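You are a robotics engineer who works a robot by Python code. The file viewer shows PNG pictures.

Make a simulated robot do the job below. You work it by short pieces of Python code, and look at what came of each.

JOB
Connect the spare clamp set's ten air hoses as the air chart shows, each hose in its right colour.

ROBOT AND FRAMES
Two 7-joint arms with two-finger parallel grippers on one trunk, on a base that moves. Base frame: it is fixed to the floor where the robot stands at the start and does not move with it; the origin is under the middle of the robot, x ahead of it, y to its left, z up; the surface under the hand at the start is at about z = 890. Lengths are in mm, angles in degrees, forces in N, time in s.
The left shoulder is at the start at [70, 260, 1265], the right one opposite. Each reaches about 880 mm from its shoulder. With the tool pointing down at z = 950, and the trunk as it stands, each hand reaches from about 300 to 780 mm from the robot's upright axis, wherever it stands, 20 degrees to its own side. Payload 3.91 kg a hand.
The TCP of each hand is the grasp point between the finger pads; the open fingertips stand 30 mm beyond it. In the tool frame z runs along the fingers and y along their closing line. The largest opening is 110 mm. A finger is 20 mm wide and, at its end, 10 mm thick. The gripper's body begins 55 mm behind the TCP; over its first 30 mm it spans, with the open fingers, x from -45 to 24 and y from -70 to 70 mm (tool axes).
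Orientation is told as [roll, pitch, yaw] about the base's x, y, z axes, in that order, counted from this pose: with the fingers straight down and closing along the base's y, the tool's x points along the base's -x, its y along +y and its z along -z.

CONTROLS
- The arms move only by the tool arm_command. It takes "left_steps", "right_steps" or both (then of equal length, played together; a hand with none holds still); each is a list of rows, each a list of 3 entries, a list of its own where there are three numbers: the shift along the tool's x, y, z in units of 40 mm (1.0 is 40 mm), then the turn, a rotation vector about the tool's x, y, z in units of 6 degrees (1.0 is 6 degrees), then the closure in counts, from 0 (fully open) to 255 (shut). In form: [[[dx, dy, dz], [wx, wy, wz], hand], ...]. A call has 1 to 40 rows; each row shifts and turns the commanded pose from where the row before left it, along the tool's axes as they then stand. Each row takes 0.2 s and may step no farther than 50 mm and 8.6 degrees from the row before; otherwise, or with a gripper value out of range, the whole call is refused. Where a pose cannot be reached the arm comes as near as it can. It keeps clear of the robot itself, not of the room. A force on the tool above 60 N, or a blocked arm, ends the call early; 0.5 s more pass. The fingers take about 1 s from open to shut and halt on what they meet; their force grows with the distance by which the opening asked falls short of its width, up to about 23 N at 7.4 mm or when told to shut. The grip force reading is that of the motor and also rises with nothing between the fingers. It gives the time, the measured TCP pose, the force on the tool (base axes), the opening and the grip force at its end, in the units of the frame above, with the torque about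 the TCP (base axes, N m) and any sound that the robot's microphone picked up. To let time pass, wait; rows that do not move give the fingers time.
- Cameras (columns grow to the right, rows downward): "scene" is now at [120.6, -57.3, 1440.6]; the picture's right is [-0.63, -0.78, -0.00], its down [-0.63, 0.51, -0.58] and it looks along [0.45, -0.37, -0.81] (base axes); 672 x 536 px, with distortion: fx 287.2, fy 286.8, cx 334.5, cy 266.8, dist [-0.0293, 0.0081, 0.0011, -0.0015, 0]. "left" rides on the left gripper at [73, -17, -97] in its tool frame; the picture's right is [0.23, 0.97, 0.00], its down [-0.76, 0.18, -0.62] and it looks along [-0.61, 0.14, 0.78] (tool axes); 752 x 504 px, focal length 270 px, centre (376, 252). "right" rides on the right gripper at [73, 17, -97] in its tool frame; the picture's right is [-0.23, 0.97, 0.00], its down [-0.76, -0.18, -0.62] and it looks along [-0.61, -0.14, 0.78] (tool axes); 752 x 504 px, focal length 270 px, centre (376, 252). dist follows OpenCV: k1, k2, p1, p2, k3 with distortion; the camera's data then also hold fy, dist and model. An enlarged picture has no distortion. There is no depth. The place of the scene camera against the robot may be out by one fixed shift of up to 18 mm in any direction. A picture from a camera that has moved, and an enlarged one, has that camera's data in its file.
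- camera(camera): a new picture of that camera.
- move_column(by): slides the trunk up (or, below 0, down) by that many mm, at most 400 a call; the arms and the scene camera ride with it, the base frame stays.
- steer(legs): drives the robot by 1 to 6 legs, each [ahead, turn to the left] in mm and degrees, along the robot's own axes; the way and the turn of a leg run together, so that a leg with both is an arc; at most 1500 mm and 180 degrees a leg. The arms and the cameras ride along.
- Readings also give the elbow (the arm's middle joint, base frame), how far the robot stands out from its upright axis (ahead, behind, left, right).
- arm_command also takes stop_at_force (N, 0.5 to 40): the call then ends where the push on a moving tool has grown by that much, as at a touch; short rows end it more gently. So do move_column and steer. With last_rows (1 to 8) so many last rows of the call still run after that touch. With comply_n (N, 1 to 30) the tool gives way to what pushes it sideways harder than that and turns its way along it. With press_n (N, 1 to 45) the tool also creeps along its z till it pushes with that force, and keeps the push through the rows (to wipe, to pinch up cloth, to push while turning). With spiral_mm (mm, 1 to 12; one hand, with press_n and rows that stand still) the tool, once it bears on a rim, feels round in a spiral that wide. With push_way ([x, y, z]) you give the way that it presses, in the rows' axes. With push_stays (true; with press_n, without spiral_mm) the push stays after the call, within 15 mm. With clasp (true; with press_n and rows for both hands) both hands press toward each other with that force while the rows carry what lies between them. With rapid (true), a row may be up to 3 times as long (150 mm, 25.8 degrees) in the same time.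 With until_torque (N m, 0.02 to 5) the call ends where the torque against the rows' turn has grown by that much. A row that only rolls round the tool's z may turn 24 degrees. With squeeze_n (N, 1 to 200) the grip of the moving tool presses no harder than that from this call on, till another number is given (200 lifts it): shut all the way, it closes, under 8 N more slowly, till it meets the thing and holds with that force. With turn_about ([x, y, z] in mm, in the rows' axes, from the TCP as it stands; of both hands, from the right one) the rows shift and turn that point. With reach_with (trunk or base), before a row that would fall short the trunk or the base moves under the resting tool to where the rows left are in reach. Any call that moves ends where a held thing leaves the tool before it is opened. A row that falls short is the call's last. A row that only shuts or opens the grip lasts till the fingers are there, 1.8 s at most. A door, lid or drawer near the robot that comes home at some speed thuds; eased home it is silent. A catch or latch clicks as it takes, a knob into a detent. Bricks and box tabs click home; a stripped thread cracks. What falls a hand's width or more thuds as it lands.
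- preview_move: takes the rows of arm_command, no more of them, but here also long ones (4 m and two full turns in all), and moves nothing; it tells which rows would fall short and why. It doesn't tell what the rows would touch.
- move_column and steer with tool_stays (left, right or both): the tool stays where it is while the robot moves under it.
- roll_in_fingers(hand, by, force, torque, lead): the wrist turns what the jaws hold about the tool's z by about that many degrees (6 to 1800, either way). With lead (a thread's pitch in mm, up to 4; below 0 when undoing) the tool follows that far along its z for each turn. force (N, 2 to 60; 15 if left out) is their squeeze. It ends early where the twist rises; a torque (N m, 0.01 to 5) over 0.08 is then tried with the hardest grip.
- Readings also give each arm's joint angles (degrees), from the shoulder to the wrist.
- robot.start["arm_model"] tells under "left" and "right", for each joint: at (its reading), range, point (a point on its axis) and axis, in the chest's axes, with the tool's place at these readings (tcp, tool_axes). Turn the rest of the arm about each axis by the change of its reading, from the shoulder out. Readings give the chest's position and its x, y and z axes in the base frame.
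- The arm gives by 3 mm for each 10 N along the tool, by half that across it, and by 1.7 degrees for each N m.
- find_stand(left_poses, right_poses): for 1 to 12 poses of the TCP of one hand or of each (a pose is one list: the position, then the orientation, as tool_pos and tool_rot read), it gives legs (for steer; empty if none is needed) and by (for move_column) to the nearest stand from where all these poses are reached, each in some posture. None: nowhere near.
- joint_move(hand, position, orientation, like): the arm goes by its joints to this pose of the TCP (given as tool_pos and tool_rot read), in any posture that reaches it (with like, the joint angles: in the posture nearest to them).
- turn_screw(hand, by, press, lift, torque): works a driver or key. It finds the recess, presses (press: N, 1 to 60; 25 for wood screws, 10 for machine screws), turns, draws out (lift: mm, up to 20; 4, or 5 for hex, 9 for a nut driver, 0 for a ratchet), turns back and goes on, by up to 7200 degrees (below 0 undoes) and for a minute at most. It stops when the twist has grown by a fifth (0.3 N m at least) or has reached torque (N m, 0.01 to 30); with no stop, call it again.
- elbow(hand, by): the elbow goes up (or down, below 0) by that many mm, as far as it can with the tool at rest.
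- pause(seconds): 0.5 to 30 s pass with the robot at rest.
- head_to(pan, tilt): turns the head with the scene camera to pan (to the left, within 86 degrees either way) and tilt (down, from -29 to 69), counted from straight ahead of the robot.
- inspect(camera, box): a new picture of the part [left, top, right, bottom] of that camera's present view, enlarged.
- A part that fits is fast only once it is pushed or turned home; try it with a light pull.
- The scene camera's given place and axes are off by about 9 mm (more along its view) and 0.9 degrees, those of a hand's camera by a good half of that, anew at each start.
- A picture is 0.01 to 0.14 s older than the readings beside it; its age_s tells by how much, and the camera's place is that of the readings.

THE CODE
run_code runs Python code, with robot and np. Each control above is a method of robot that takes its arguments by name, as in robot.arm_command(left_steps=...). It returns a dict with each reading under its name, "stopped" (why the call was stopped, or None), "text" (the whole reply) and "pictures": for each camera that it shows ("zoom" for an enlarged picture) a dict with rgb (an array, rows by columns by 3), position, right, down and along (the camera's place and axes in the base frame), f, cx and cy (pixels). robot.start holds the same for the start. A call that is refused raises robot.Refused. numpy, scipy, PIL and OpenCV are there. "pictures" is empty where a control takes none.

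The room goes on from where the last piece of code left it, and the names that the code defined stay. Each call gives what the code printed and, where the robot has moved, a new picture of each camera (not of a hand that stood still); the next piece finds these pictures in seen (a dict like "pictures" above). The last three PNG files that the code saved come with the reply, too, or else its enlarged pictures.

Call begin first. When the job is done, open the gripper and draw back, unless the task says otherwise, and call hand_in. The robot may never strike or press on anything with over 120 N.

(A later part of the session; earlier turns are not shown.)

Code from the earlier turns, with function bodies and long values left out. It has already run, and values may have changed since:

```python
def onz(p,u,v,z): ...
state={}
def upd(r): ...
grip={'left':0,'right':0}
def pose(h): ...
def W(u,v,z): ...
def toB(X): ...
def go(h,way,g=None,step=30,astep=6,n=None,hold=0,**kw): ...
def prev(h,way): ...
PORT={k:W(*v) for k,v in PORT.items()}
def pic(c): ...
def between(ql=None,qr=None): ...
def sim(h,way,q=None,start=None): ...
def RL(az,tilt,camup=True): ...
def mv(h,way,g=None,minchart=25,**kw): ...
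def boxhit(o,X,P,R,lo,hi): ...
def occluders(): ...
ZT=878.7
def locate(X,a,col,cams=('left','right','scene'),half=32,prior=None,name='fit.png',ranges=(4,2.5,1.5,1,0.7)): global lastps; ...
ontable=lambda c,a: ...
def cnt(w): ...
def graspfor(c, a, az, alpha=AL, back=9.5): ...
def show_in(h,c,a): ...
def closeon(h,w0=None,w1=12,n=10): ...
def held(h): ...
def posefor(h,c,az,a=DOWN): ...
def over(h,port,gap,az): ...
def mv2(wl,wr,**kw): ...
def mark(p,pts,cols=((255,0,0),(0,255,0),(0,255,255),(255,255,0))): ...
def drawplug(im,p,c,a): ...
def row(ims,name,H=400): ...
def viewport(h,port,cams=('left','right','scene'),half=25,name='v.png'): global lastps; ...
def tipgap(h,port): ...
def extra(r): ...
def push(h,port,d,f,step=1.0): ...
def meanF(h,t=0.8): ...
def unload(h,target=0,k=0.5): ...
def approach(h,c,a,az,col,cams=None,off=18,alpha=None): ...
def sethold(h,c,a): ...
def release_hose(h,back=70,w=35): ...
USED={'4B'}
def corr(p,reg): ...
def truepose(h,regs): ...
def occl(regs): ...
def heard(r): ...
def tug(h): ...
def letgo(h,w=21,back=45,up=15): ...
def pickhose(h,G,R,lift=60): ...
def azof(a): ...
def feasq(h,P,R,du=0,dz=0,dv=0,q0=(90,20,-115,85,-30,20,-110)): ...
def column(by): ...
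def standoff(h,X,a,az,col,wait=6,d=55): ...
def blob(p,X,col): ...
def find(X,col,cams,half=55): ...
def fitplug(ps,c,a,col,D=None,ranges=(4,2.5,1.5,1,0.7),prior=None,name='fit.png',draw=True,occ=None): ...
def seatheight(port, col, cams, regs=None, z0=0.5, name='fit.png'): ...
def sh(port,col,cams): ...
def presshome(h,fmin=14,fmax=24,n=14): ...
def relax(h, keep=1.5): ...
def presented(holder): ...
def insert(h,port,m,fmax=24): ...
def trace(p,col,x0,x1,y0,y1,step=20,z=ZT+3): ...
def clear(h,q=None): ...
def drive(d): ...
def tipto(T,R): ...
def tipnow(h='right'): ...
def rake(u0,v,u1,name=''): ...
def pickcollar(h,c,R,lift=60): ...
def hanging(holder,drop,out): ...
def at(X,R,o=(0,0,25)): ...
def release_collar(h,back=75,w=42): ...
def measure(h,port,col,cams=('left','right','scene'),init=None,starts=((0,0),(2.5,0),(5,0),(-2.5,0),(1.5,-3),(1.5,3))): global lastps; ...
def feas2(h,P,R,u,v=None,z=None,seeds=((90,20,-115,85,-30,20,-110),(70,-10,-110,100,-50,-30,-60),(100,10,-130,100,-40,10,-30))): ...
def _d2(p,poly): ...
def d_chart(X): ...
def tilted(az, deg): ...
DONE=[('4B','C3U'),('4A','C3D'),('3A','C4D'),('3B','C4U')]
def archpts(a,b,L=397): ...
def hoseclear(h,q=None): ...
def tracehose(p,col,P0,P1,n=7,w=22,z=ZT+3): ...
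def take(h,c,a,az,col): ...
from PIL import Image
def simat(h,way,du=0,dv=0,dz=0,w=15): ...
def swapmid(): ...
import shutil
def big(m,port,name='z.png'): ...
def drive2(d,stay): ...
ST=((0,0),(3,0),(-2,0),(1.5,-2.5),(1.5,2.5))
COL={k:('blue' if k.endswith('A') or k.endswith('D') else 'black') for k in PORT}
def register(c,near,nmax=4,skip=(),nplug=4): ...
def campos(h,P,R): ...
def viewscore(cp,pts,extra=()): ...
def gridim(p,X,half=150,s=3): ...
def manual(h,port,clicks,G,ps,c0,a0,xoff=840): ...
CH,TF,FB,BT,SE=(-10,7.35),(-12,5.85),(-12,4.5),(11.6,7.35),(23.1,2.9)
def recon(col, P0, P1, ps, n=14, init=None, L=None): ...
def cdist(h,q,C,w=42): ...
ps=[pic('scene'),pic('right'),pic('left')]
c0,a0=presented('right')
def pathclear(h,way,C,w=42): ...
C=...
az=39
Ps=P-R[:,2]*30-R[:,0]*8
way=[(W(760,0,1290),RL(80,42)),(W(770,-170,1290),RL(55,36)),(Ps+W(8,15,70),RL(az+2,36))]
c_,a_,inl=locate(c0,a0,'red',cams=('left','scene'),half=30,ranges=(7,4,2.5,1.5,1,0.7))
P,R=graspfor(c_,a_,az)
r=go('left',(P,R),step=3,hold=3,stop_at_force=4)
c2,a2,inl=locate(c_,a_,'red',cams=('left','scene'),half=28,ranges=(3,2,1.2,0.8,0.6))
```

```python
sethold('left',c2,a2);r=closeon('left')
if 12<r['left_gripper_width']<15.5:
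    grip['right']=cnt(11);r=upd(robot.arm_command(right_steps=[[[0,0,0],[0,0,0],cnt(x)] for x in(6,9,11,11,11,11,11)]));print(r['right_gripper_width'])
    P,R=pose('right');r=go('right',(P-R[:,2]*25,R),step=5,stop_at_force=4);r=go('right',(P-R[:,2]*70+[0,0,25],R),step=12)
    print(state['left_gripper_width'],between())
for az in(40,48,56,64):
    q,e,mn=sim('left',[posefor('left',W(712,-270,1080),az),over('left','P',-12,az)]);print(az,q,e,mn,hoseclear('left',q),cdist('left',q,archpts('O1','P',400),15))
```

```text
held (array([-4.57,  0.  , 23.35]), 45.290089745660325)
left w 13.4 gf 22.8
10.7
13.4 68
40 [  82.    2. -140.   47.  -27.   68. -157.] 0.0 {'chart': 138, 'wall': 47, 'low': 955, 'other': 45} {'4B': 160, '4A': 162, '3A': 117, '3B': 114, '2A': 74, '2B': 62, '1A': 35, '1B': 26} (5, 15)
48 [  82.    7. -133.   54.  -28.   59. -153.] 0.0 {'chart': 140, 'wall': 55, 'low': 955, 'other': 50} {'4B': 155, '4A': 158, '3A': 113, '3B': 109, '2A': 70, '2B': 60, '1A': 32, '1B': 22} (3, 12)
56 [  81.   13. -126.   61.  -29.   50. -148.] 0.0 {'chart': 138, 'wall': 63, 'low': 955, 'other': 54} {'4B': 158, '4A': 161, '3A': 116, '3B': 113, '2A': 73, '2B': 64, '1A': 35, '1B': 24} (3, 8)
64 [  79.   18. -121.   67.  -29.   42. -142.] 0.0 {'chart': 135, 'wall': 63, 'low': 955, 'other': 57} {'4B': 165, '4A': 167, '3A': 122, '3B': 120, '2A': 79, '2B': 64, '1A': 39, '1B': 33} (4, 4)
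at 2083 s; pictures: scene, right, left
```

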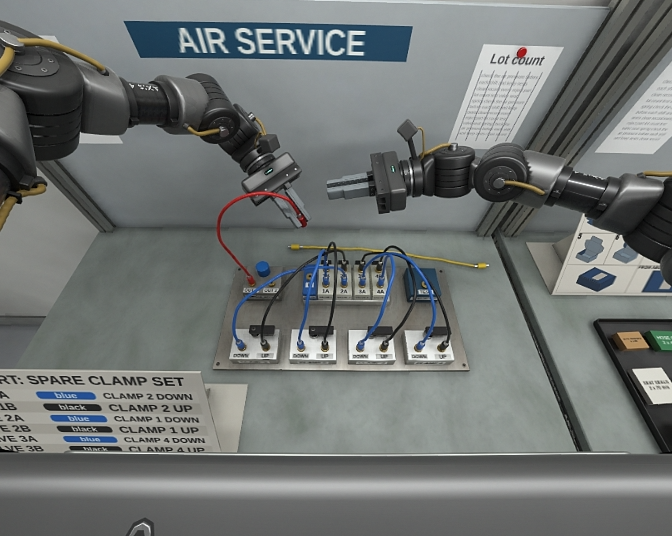

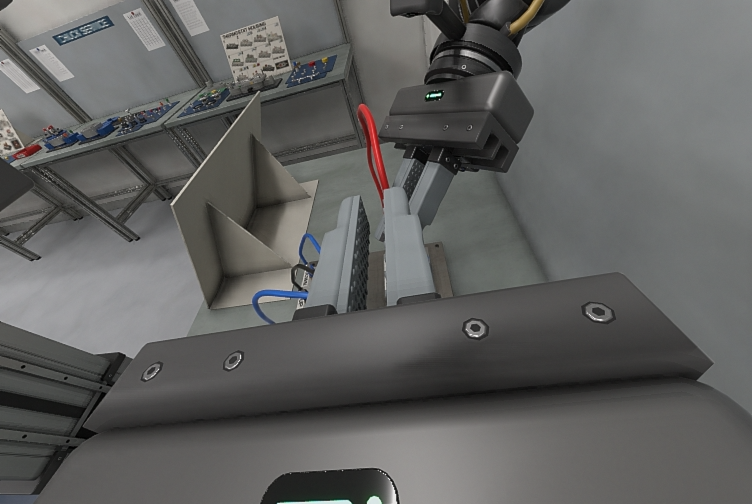

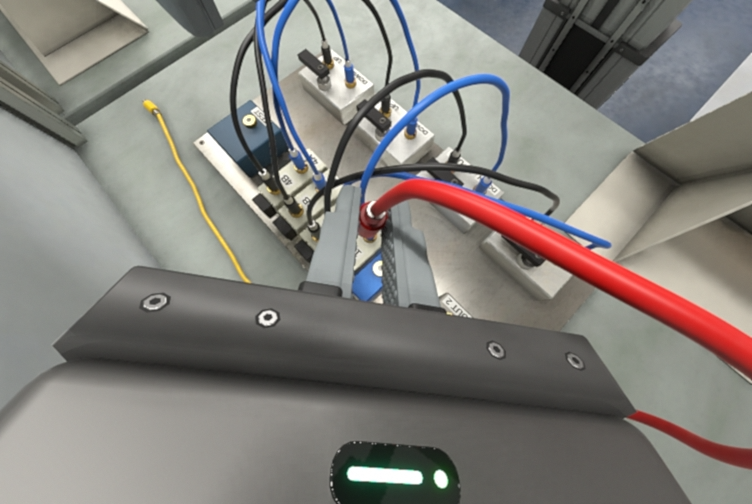

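```python
r=mv('right',[(W(700,-420,1260),RL(-95,50))],g=cnt(42),hold=1)
r=mv('left',[posefor('left',W(712,-270,1080),44),posefor('left',W(704,-279,1020),45),over('left','P',8,45)],step=8,astep=3,hold=3);print(hoseclear('left'))
c0,a0=held('left');pts=[c0+a0*22,c0+a0*10,c0-a0*10]
def viewscore(cp,pts,extra=(),hold='left'):
    A=np.vstack([archpts(a,b) for a,b in list(DONE)+list(extra)]);A=np.vstack([A,(A[1:]+A[:-1])/2]);occ=occluders();out=[];occ=occ[:3] if hold=='left' else occ[3:]
    for X in pts:
        d=cp-X;L=np.linalg.norm(d);d=d/L;t=(A-X)@d;ok=t>25
        dist=np.linalg.norm((A-X)-np.outer(t,d),axis=1)[ok].min()
        out.append((round(dist),any(boxhit(cp,X[None],*b_)[0] for b_ in occ)))
    return out
for u in(560,600,640,680):
  for v in(-330,-380,-430):
        P=W(u,v,1220);R=RL(-110,48);q,e,mn=sim('right',[(P,R)]);cp=campos('right',P,R)
        print(u,v,toB(cp).round(),viewscore(cp,pts),e,mn['other'],min(hoseclear('right',q).values()))
```

```text
right [ 700.27 -419.59 1259.4 ] q [ 97.  40. -94. 109. -38.  15. -96.] pred [ 97.  39. -94. 108. -39.  16. -97.] {'chart': 341, 'wall': 155, 'low': 1237} btw 126 F [0.1, 0.2, -0.4]
left [ 708.85 -276.98 1001.2 ] q [  84.    7. -135.   56.  -27.   62. -152.] pred [  84.    7. -134.   55.  -29.   62. -154.] {'chart': 151, 'wall': 72, 'low': 976} btw 138 F [-0.2, -0.1, -0.7]
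{'4B': 155, '4A': 156, '3A': 111, '3B': 110, '2A': 66, '2B': 64, '1A': 26, '1B': 22}
560 -330 [ 568. -358. 1339.] [(2, False), (5, False), (10, False)] 0.0 114 66
560 -380 [ 568. -408. 1339.] [(3, False), (1, False), (3, False)] 0.1 130 80
560 -430 [ 568. -458. 1339.] [(2, False), (1, False), (5, False)] 0.1 139 59
600 -330 [ 608. -358. 1339.] [(11, False), (13, False), (16, False)] 0.0 98 61
600 -380 [ 608. -408. 1339.] [(1, False), (3, False), (0, False)] 0.1 121 79
600 -430 [ 608. -458. 1339.] [(7, False), (5, False), (2, False)] 0.0 138 61
640 -330 [ 648. -358. 1339.] [(14, False), (15, False), (18, False)] 0.0 73 64
640 -380 [ 648. -408. 1339.] [(4, False), (1, False), (4, False)] 0.0 103 76
640 -430 [ 648. -458. 1339.] [(1, True), (4, False), (8, False)] 0.0 136 65
680 -330 [ 688. -358. 1339.] [(17, False), (18, False), (21, False)] 0.0 56 69
680 -380 [ 688. -408. 1339.] [(1, True), (4, False), (8, False)] 0.0 90 79
680 -430 [ 688. -458. 1339.] [(10, True), (8, True), (2, False)] 0.0 132 73
at 2090 s; pictures: scene, right, left
```

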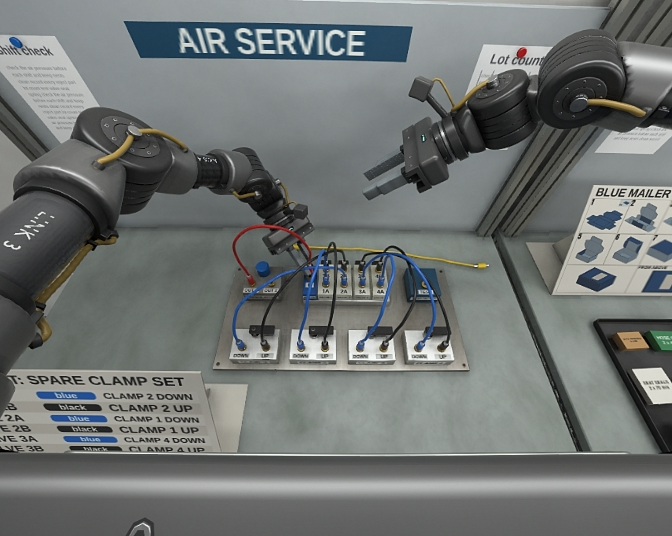

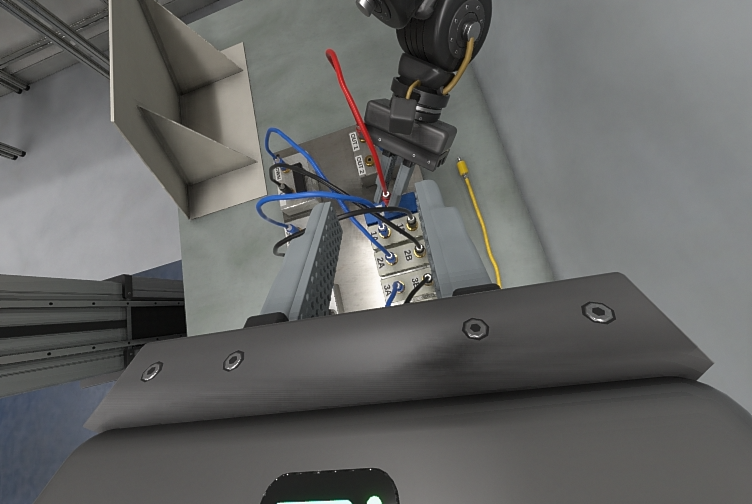

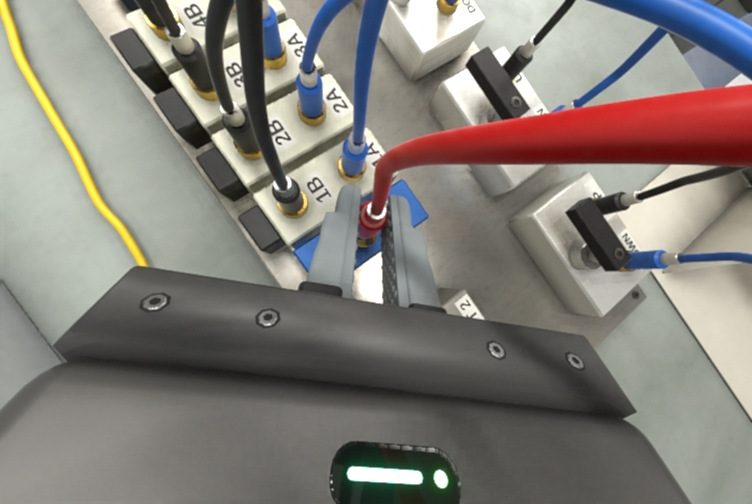

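```python
r=mv('right',[(W(590,-310,1225),RL(-118,52))],step=15,hold=3);print(hoseclear('right'))
m=measure('left','P','red',starts=ST);big(m,'P')
```

```text
right [ 591.68 -310.42 1225.7 ] q [ 97.  20. -98. 135. -44. -37. -51.] pred [ 96.  20. -97. 134. -44. -38. -52.] {'chart': 184, 'wall': 261, 'low': 1202} btw 108 F [-0.2, 1.4, -0.6]
{'4B': 119, '4A': 95, '3A': 119, '3B': 161, '2A': 120, '2B': 112, '1A': 66, '1B': 81}
 reg left ['1A*', '2A*', '3B*'] [ 0.18 -0.54  0.62] [-0.04  0.01 -0.02] res [0.16, 0.1, 0.08]
 reg right ['2B*', 'O1*'] [-0.63 -0.49  0.83] [-0.    0.03  0.02] res [0.12, 0.11]
 reg scene ['O1*', 'C2D*', '4A*', 'C1U*'] [-0.03  0.12  0.16] [-0.01  0.01 -0.02] res [0.12, 0.09, 0.08, 0.13]
   start 0 0 57 [ 0.25 -1.77  8.75]
   start 3 0 57 [ 0.47 -1.71  8.37]
   start -2 0 59 [ 0.22 -1.78  8.81]
   start 1.5 -2.5 55 [ 0.29 -1.78  8.62]
   start 1.5 2.5 55 [ 0.42 -1.7   8.47]
in tool [-5.19  0.69 23.87] alpha 43.4 side 0.8 [(33, 73), (1, 8), (25, 36)] 
tip-port [ 0.22 -1.78  8.81] axis deg [-2.2  -0.63]
at 2093 s; pictures: scene, right, fit.png
```

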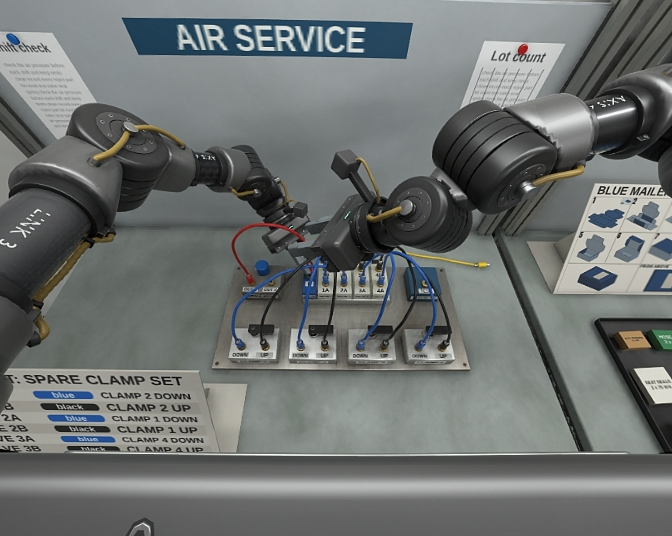

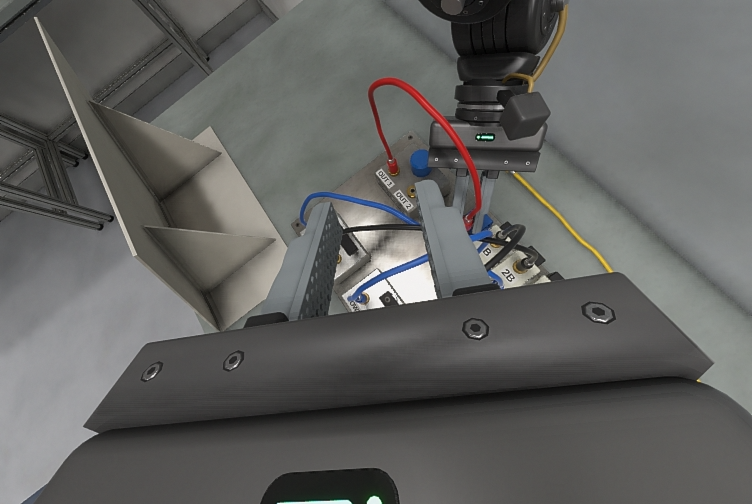

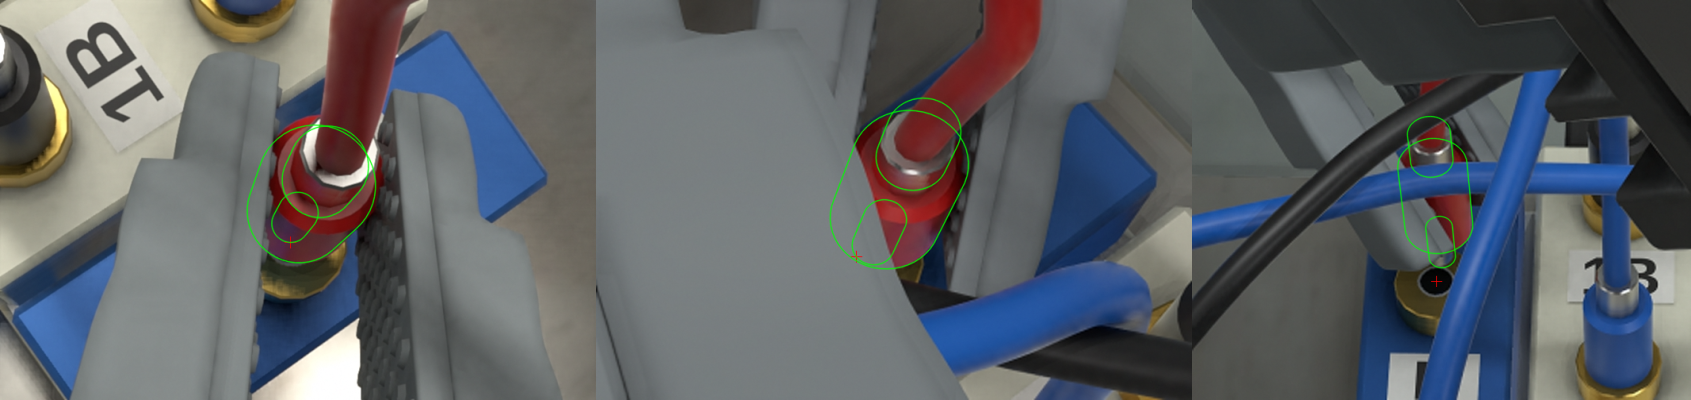

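```python
r=mv('right',[(W(585,-300,1225),RL(-120,52))],g=cnt(6),step=15,hold=8)
m=measure('left','P','red',cams=('left','right'),starts=ST[:3]);big(m,'P','z1.png')
G=[gridim(p,m['c']+[0,0,-3],140,3) for p in lastps]
Image.fromarray(np.hstack([g[0] for g in G])).save('z.png')
```

```text
right [ 582.36 -300.86 1223.4 ] q [ 99.  16. -99. 135. -46. -41. -44.] pred [ 99.  16. -99. 135. -46. -41. -44.] {'chart': 189, 'wall': 257, 'low': 1202} btw 123 F [-0.8, 0.1, -0.2]
 reg left ['1A*', '2A*', '3B*'] [ 0.18 -0.5   0.61] [-0.04  0.01 -0.02] res [0.18, 0.1, 0.1]
 reg right ['O2', 'O1*', 'C1D*'] [ 0.52 -0.76 -0.57] [-0.07  0.   -0.04] res [0.02, 0.18, 0.02]
   start 0 0 86 [ 0.16 -0.95  8.15]
   start 3 0 81 [ 0.26 -0.94  7.91]
   start -2 0 85 [ 0.15 -0.93  8.24]
in tool [-5.72  0.87 24.26] alpha 43.7 side 0.5 [(34, 73), (52, 63)] 
tip-port [ 0.16 -0.95  8.15] axis deg [-1.86 -0.64]
origin 244 115 scale 3
origin 222 106 scale 3
at 2095 s; pictures: scene, right, fit.png, z1.png, z.png
```

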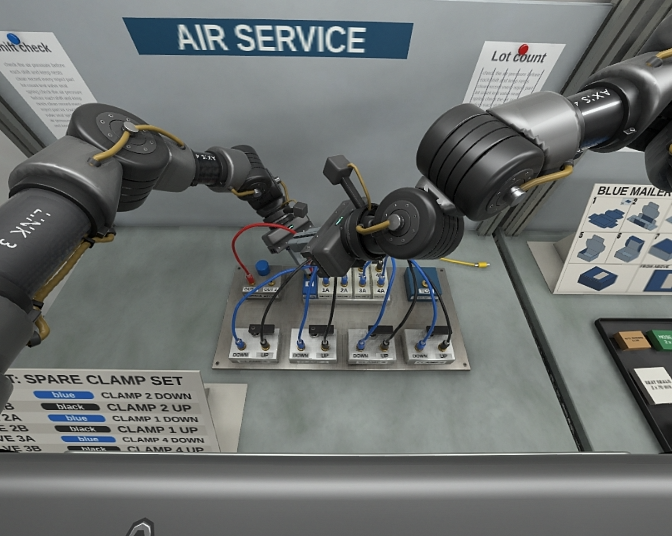

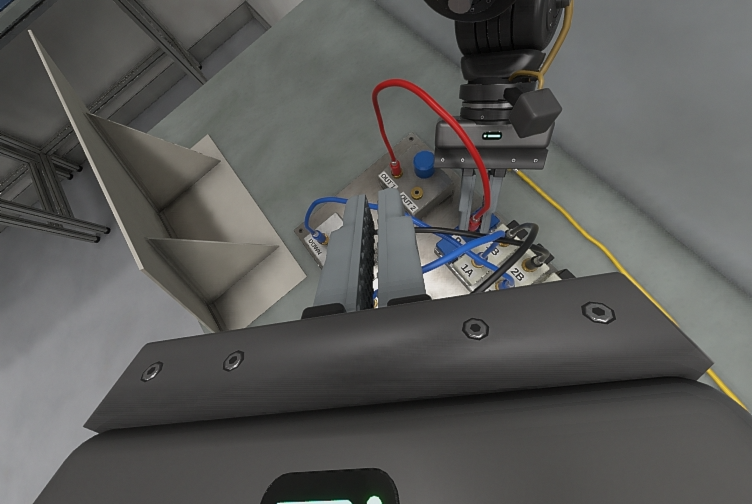

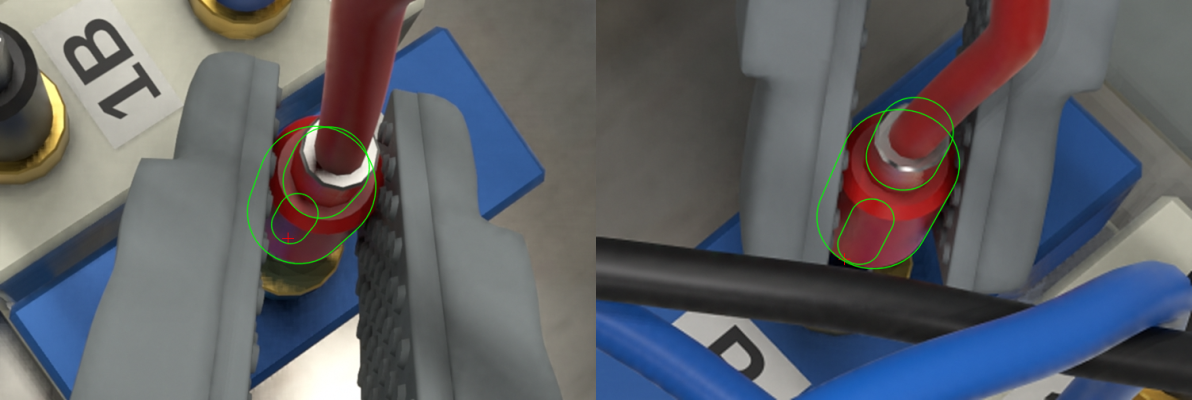

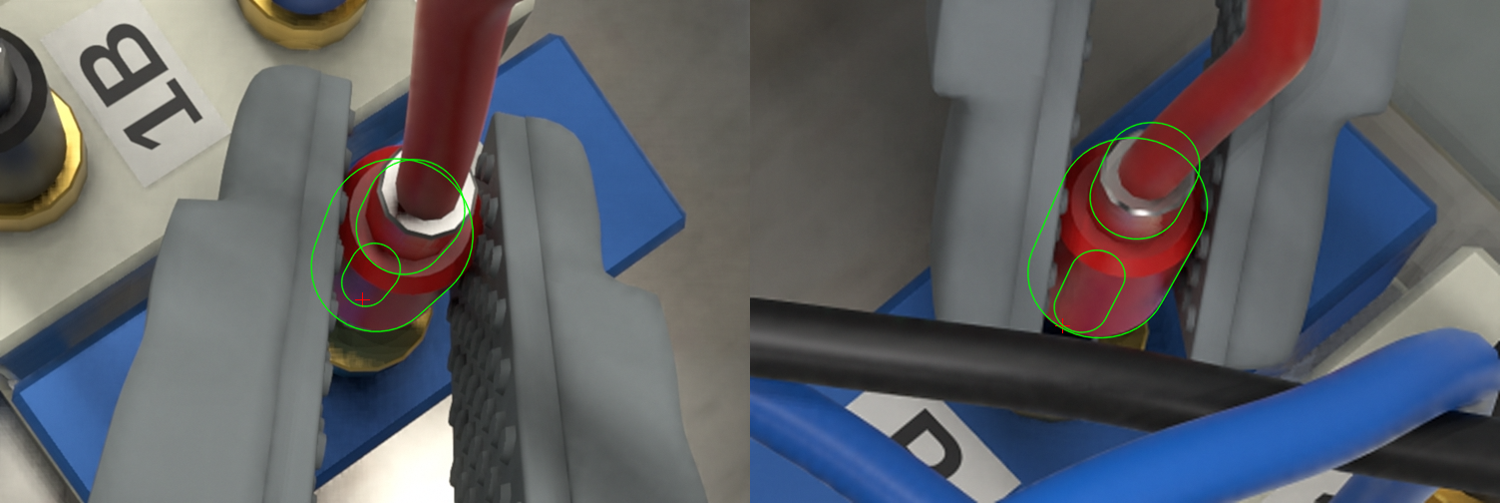

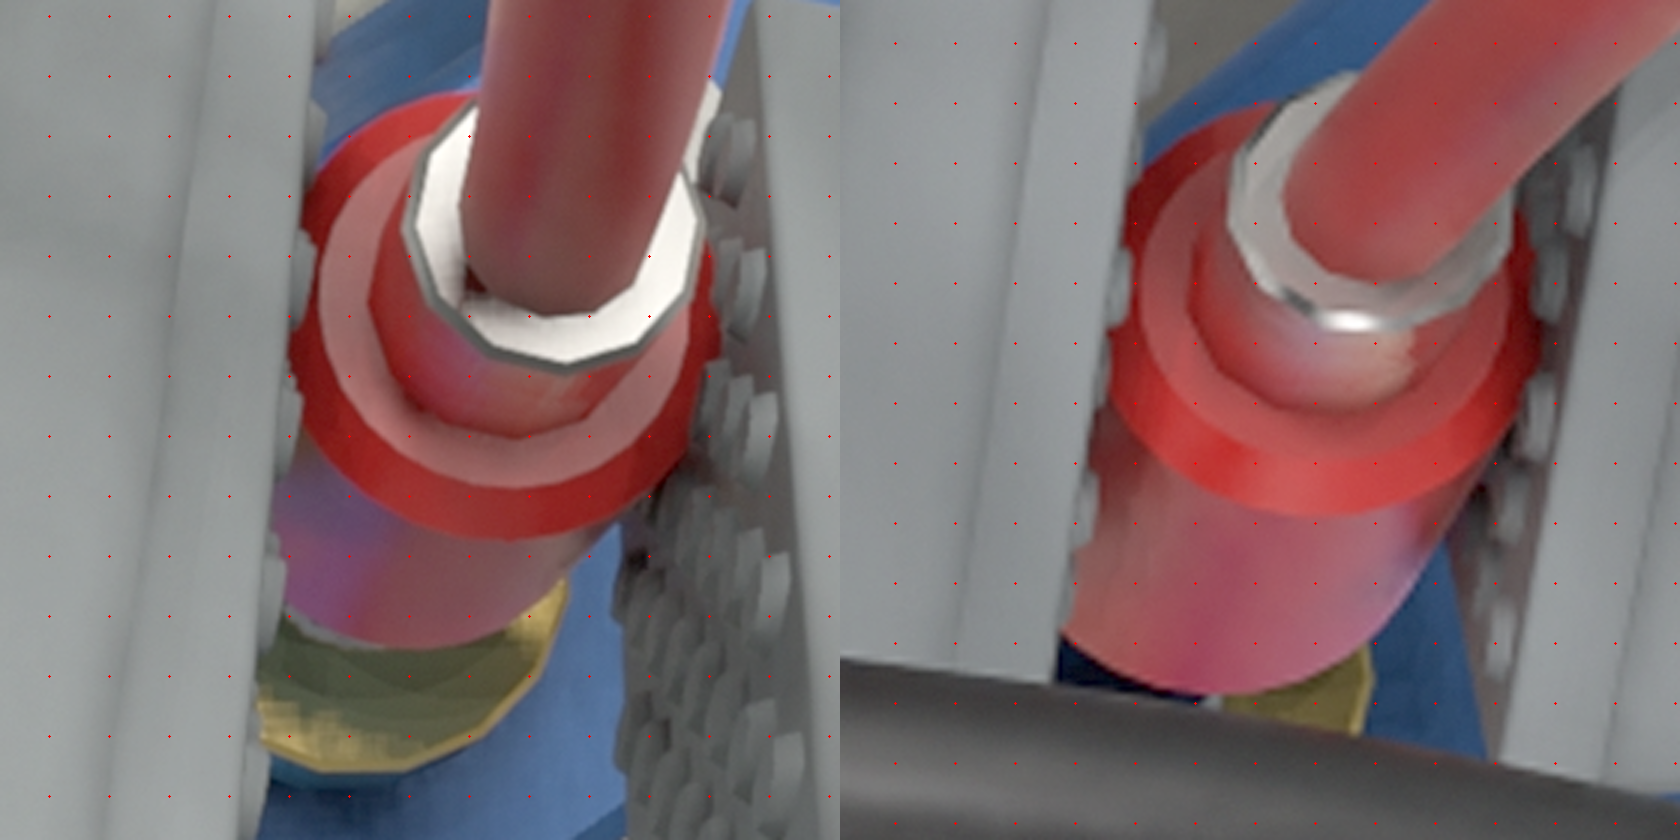

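```python
clicks=[(0,CH,[(305,430),(360,492),(430,528),(510,539),(590,527),(660,485),(710,400),(720,330),(330,160),(390,112),(460,90)]),
(0,TF,[(420,140),(345,195),(318,280),(335,375),(390,445),(460,482),(520,487),(600,465),(665,400),(690,320)]),
(0,FB,[(368,300),(405,395),(460,425),(520,437),(590,412)]),(0,BT,[(300,618),(360,643),(420,648),(490,632),(545,595)]),
(1,CH,[(1110,380),(1160,455),(1230,500),(1320,515),(1400,500),(1470,465),(1525,385),(1542,310),(1150,170),(1210,122),(1270,102)]),
(1,TF,[(1225,152),(1160,215),(1140,290),(1165,375),(1230,435),(1320,458),(1410,438),(1480,375),(1508,295)]),
(1,FB,[(1190,290),(1215,355),(1270,400),(1330,410),(1400,395)]),(1,BT,[(1070,635),(1140,680),(1220,694),(1300,680),(1365,640)])]
m=manual('left','P',clicks,G,lastps,m['c'],m['a']);big(m,'P')
```

```text
rms 0.14 in tool [-3.64  0.74 23.35] alpha 45.9 side 0.0 tip-port [ 0.32 -0.5   9.65] axis [0.1  0.67]
at 2095 s; pictures: z.png
```

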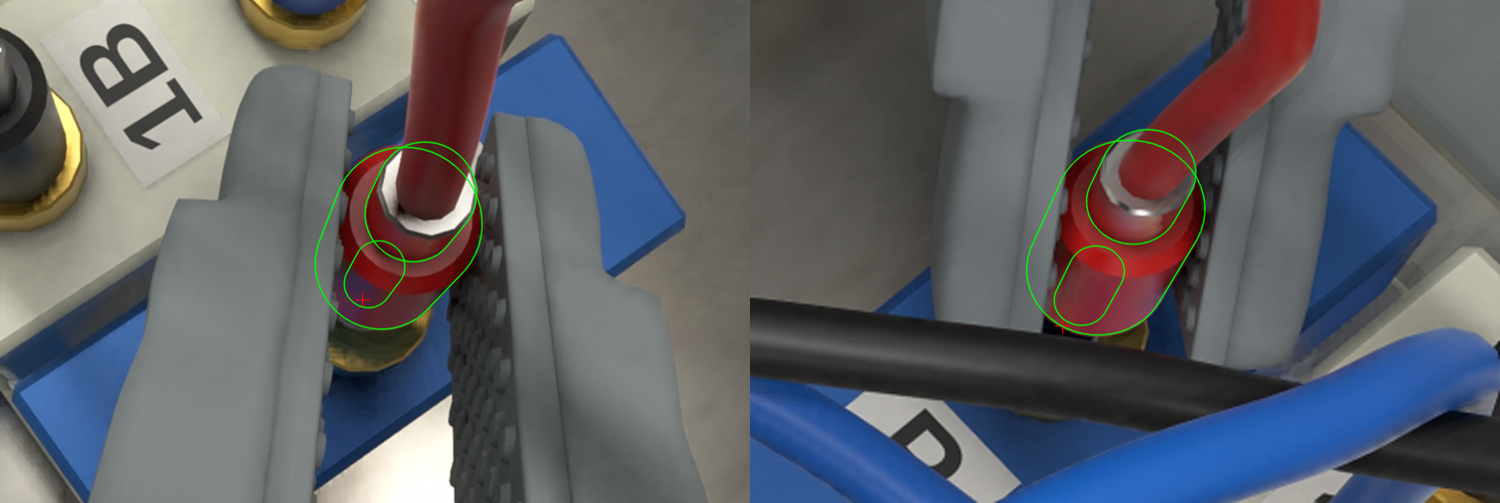

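```python
m['tip']=m['tip']-[0,0,0.6]
ok=insert('left','P',m);print(ok,clear('left'))
```

```text
depth:force ['1.8:1.2', '2.7:2.5', '4.6:3.5', '7.6:6.4', '6.8:8.9', '7.8:11.5', '12.2:9.1 snap', '12.3:12.2', '12.4:17.0']
  rest [ 0.29 -2.33  2.55]
True {'chart': 139, 'wall': 70, 'low': 956}
at 2113 s; pictures: scene, left
```

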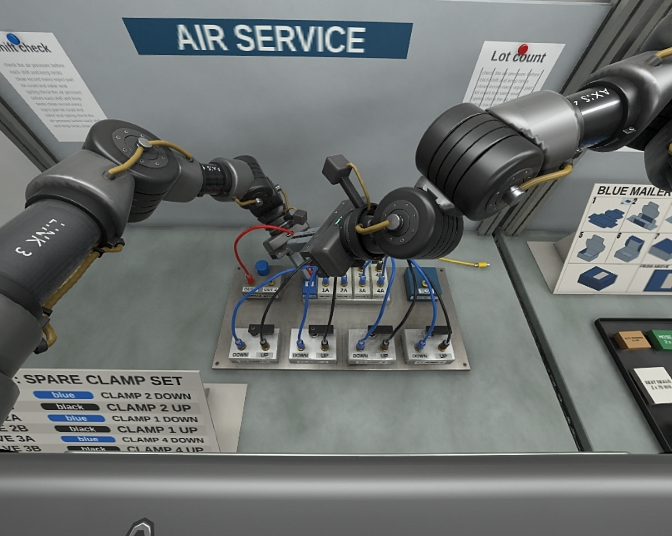

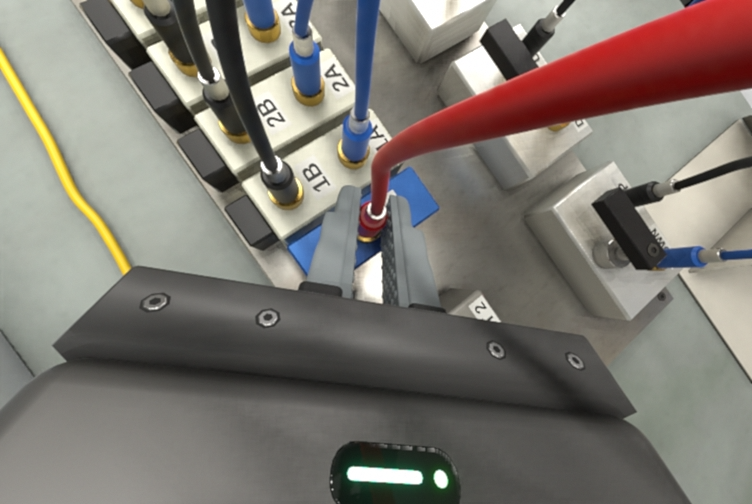

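```python
r=letgo('left',w=22,back=45,up=4);USED.add('P');print(clear('left'))
ps=[pic('scene'),pic('right'),pic('left')]
A=archpts('O1','P',400)
CR=recon('red',PORT['O1']+[0,0,33],PORT['P']+[0,0,33],ps,init=A[[5,12,19,27,34]]);print(np.round([toB(x) for x in CR[::6]]))
P,R=pose('left')
way=[(P+W(12,0,40),R),(P+W(16,0,130),R),(W(750,-150,1230),RL(70,45))]
for o in pathclear('left',way,CR,22):print(o)
for o in pathclear('left',way,A,22):print(o)
```

```text
left w 22.1 []
{'chart': 153, 'wall': 48, 'low': 991}
length 472.0
[[ 683. -137.  974.]
 [ 676. -145.  951.]
 [ 675. -143. 1017.]
 [ 680. -147. 1098.]
 [ 688. -169. 1129.]
 [ 696. -202. 1126.]
 [ 700. -232. 1127.]
 [ 697. -260. 1100.]
 [ 689. -284. 1038.]
 [ 687. -295.  986.]]
{'hose': 21, 'wall': 36, 'other': 140, 'err': np.float64(0.2), 'q': [91.0, 7.0, -137.0, 54.0, -27.0, 70.0, -152.0]}
{'hose': 9, 'wall': 32, 'other': 133, 'err': np.float64(0.2), 'q': [100.0, 10.0, -135.0, 61.0, -31.0, 72.0, -149.0]}
{'hose': 14, 'wall': 37, 'other': 132, 'err': np.float64(0.0), 'q': [109.0, 34.0, -123.0, 79.0, -39.0, 58.0, -134.0]}
{'hose': 22, 'wall': 36, 'other': 140, 'err': np.float64(0.2), 'q': [91.0, 7.0, -137.0, 54.0, -27.0, 70.0, -152.0]}
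{'hose': 14, 'wall': 32, 'other': 133, 'err': np.float64(0.2), 'q': [100.0, 10.0, -135.0, 61.0, -31.0, 72.0, -149.0]}
{'hose': 17, 'wall': 37, 'other': 132, 'err': np.float64(0.0), 'q': [109.0, 34.0, -123.0, 79.0, -39.0, 58.0, -134.0]}
at 2117 s; pictures: scene, left
```

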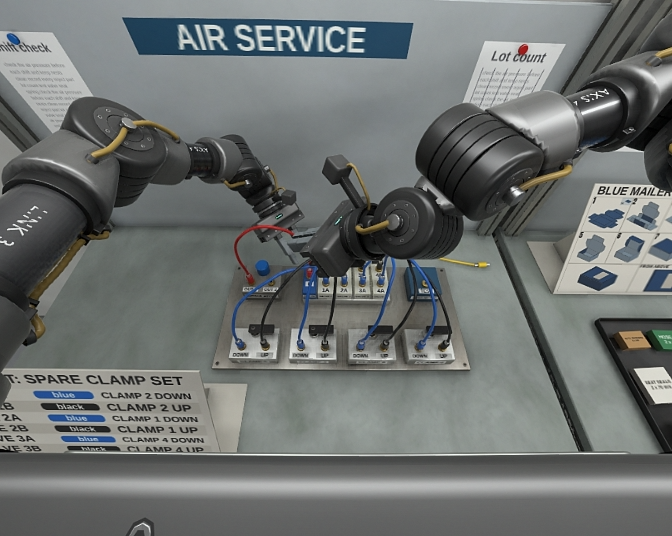

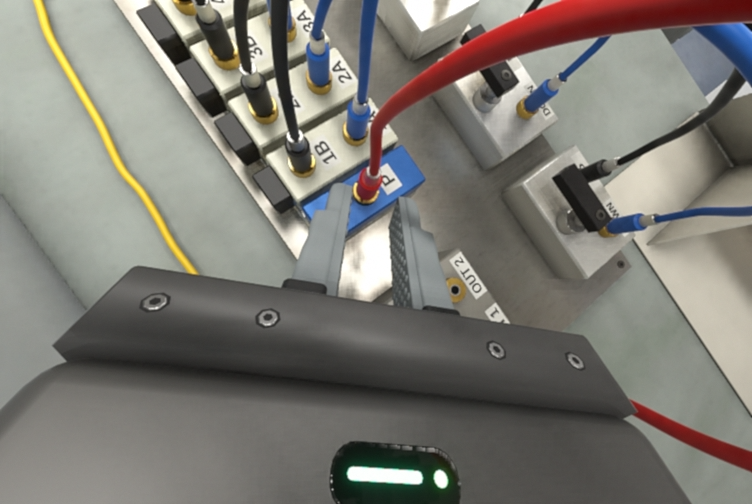

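```python
r=mv('left',[(P+W(14,0,40),R),(P+W(20,0,135),R)],step=8,stop_at_force=2.5)
r=mv('left',[(W(755,-140,1230),RL(72,45))],step=15,hold=2)
DONE.append(('O1','P'))
r=mv('right',[(W(620,-400,1260),RL(-108,50))],g=cnt(25),hold=2)
for k in('P','O1','1B','1A'):
    print(k,sh(k,COL[k],('left','right','scene')));shutil.copy('fit.png','f_%s.png'%k)
Image.fromarray(np.vstack([np.array(Image.open('f_%s.png'%k).resize((1300,310))) for k in('P','O1','1B','1A')])).save('z.png')
import os
for k in('P','O1','1B','1A'):os.remove('f_%s.png'%k)
os.remove('fit.png')
```

```text
left [ 749.89 -252.89 1150.8 ] q [ 101.   10. -136.   60.  -29.   73. -147.] pred [ 101.   10. -135.   60.  -31.   73. -149.] {'chart': 200, 'wall': 29, 'low': 1126} btw 134 F [-0.7, -0.3, 1.0]
left [ 753.68 -139.21 1229.1 ] q [ 109.   35. -123.   79.  -39.   57. -134.] pred [ 110.   35. -124.   79.  -37.   58. -133.] {'chart': 218, 'wall': 70, 'low': 1204} btw 175 F [-0.4, 0.3, -0.9]
right [ 619.19 -400.59 1261.2 ] q [ 99.  40. -93. 132. -40. -10. -71.] pred [ 99.  40. -93. 132. -40. -10. -72.] {'chart': 282, 'wall': 248, 'low': 1238} btw 241 F [0.6, -0.3, -0.7]
P (np.float64(0.32), [(68, 91), (0, 0), (69, 88)])
O1 (np.float64(0.18), [(17, 18), (81, 88), (87, 87)])
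1B (np.float64(0.08), [(68, 90), (67, 100), (49, 88)])
1A (np.float64(0.15), [(48, 89), (0, 0), (87, 88)])
at 2128 s; pictures: scene, right, left, z.png
```

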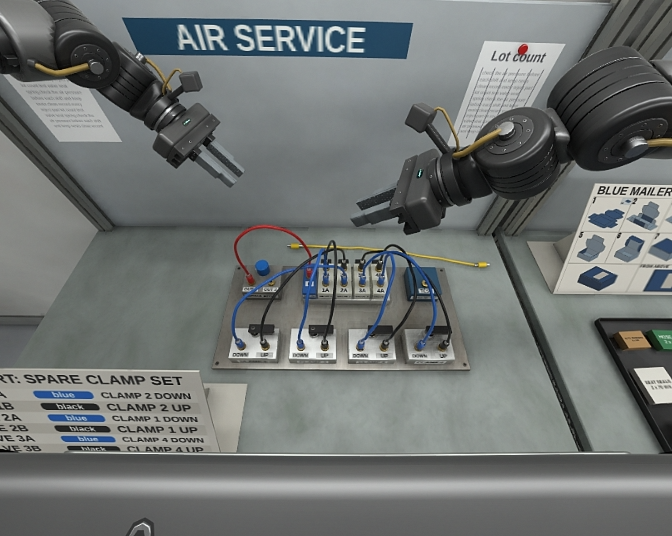

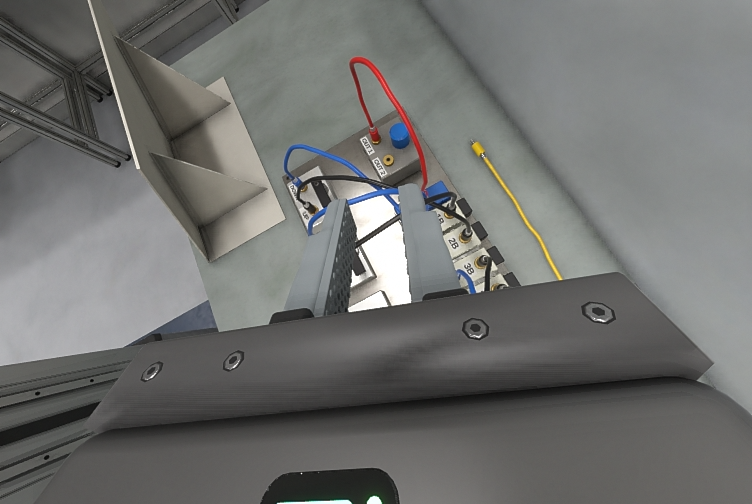

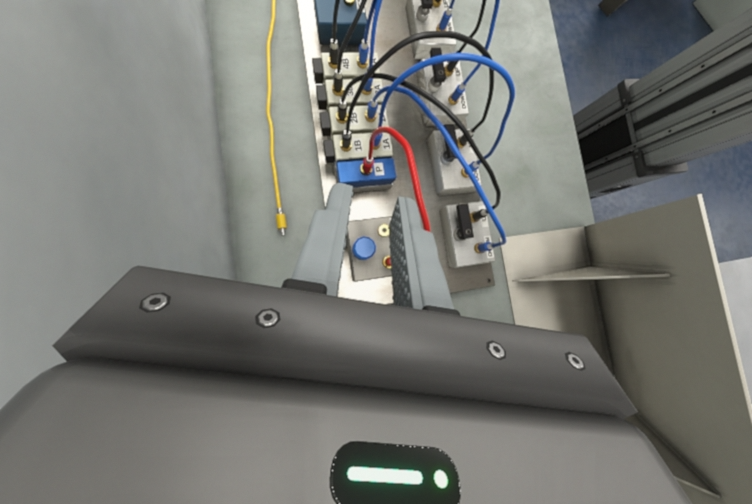

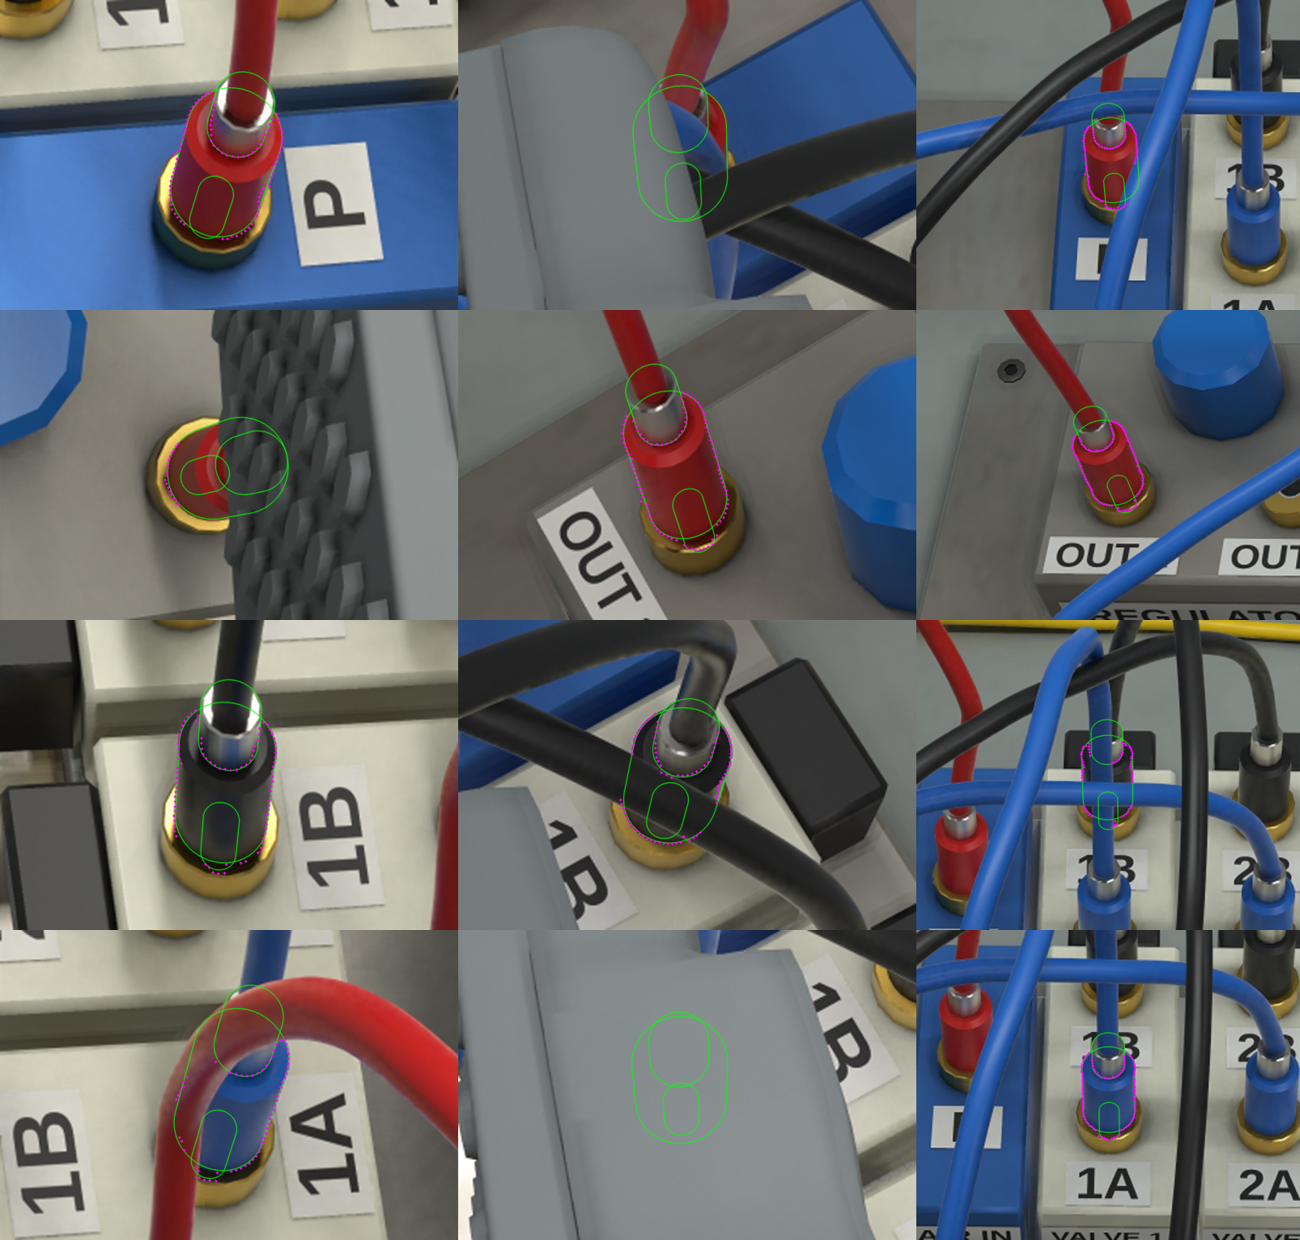

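```python
way=[(W(700,-620,1270),RL(-100,30)),(W(775,-770,1150),RL(-100,8)),(W(778,-778,985),RL(-101,0))]
print(sim('right',way+[(W(778,-778,911),RL(-101,0))]))
r=mv('right',way,g=cnt(25),step=25,hold=2)
c_,a_,inl=locate(W(778,-780,886),W(-0.2,-0.98,0),'yellow',cams=('right','scene'),prior=ontable,ranges=(8,5,2.5,1.5,1,0.7));print(toB(c_),toB(a_),inl,azof(a_))
lift=[at(W(795,-750,1080),RL(-100,5)),at(W(810,-640,1300),RL(-95,20)),at(W(805,-520,1500),RL(-92,34)),at(W(790,-460,1665),RL(-90,38)),at(W(720,-450,1675),RL(-90,38))]
print(sim('right',lift),prev('right',lift))
lw=[at(W(720,-330,1200),RL(85,46)),at(W(720,-200,1420),RL(84,34)),at(W(720,-270,1635),RL(82,22))]
print(sim('left',lw),prev('left',lw))
```

```text
(array([  78.,   28., -127.,   45.,  -50.,   20., -141.]), np.float64(0.0), {'chart': 319, 'wall': 69, 'low': 880, 'other': 271})
right [ 780.44 -778.31  987.2 ] q [  87.   34. -124.   58.  -58.   16. -140.] pred [  87.   34. -125.   58.  -57.   17. -139.] {'chart': 480, 'wall': 69, 'low': 957} btw 404 F [-0.3, -0.4, -0.4]
[ 780.43 -779.75  887.51] [ 0.07 -1.    0.  ] [(53, 80), (84, 84)] -86.2354653870486
(array([ 134.,   -2., -136.,    2.,  -10.,  115.,  -69.]), np.float64(44.3), {'chart': 479, 'wall': 40, 'low': 986, 'other': 387}) right hand would fall short: row 4 (row 4: the arm is stretched; short by 28.0 mm and 1.0 degrees; another posture of the arm reaches the last pose; with reach_with the robot looks for a place from which the rows are in reach)
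(array([ 147.,   -1., -147.,   38.,  -15.,  106.,  -84.]), np.float64(0.1), {'chart': 202, 'wall': 79, 'low': 1192, 'other': 360}) every row is in reach
at 2133 s; pictures: scene, right, fit.png
```

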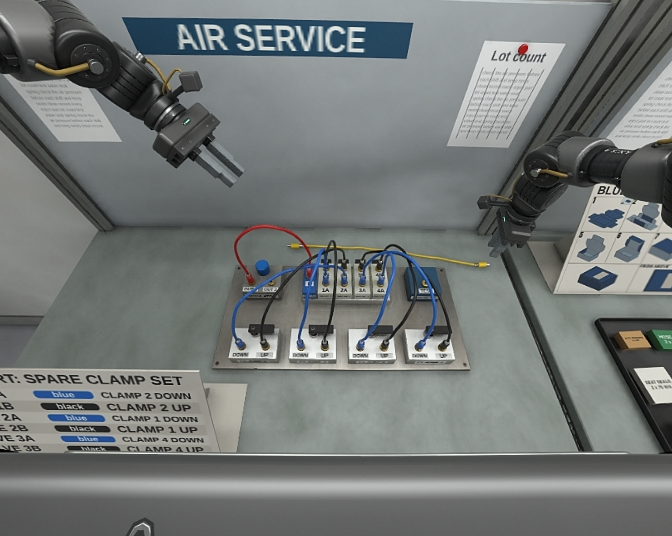

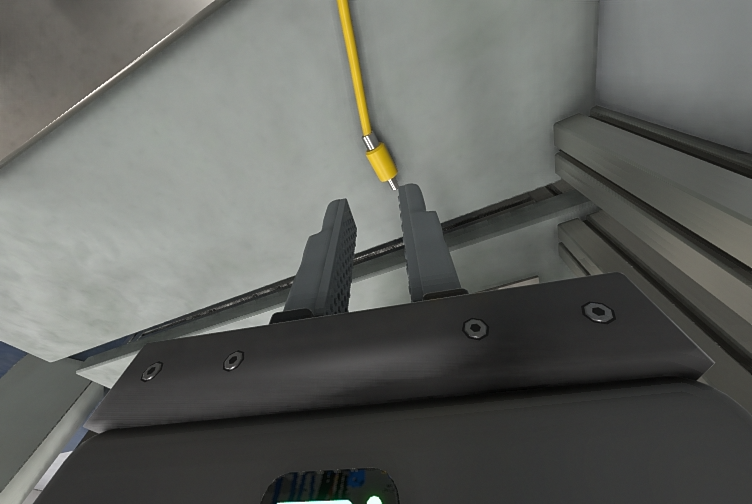

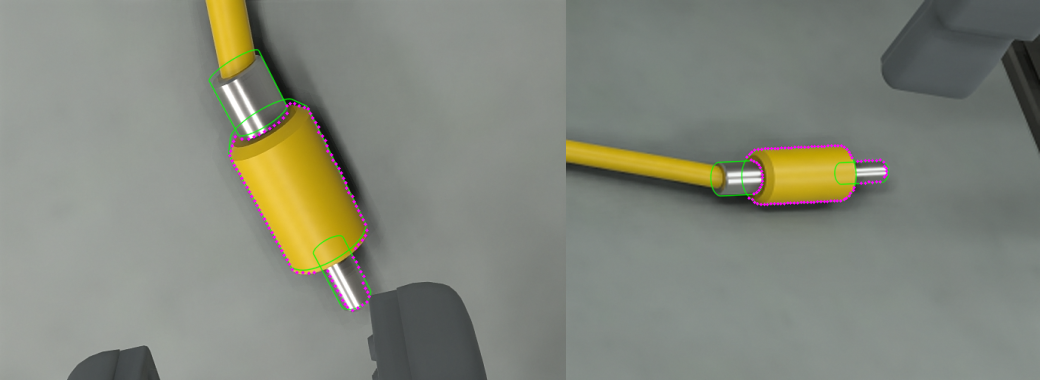

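```python
p=pic('right');post=toB(onz(p,555,123,ZT));post2=toB(onz(p,555,150,ZT));print('post',post,post2)
ok=False
if post[0]>868:
    ok=pickcollar('right',c_,RL(azof(a_),0));print(ok)
if ok:
    r=mv('right',[at(W(795,-745,1080),RL(-90,5)),at(W(808,-650,1260),RL(-92,18))],step=15,astep=3,hold=1)
    column(130)
    lift=[at(W(805,-520,1510),RL(-92,34)),at(W(790,-460,1670),RL(-90,38))]
    print(sim('right',lift),prev('right',lift))
```

```text
post [ 898.79 -807.86  878.7 ] [ 898.15 -827.6   878.7 ]
z 910.4 [-1.1, -0.2, -0.4]
right w 13.4 gf 23.3
w 13.4 []
True
right [ 807.92 -658.49 1284.6 ] q [ 116.   29. -121.   62.  -73.   43. -143.] pred [ 115.   29. -119.   61.  -76.   42. -144.] {'chart': 481, 'wall': 40, 'low': 1255} btw 404 F [-0.9, -0.3, 0.7]
chest [ 170.5 -347.8 1431.3] None
(array([ 132.,   -1., -144.,   10.,  -25.,  113.,  -89.]), np.float64(0.1), {'chart': 497, 'wall': 40, 'low': 1319, 'other': 379}) every row is in reach
at 2151 s; pictures: scene, right, left
```

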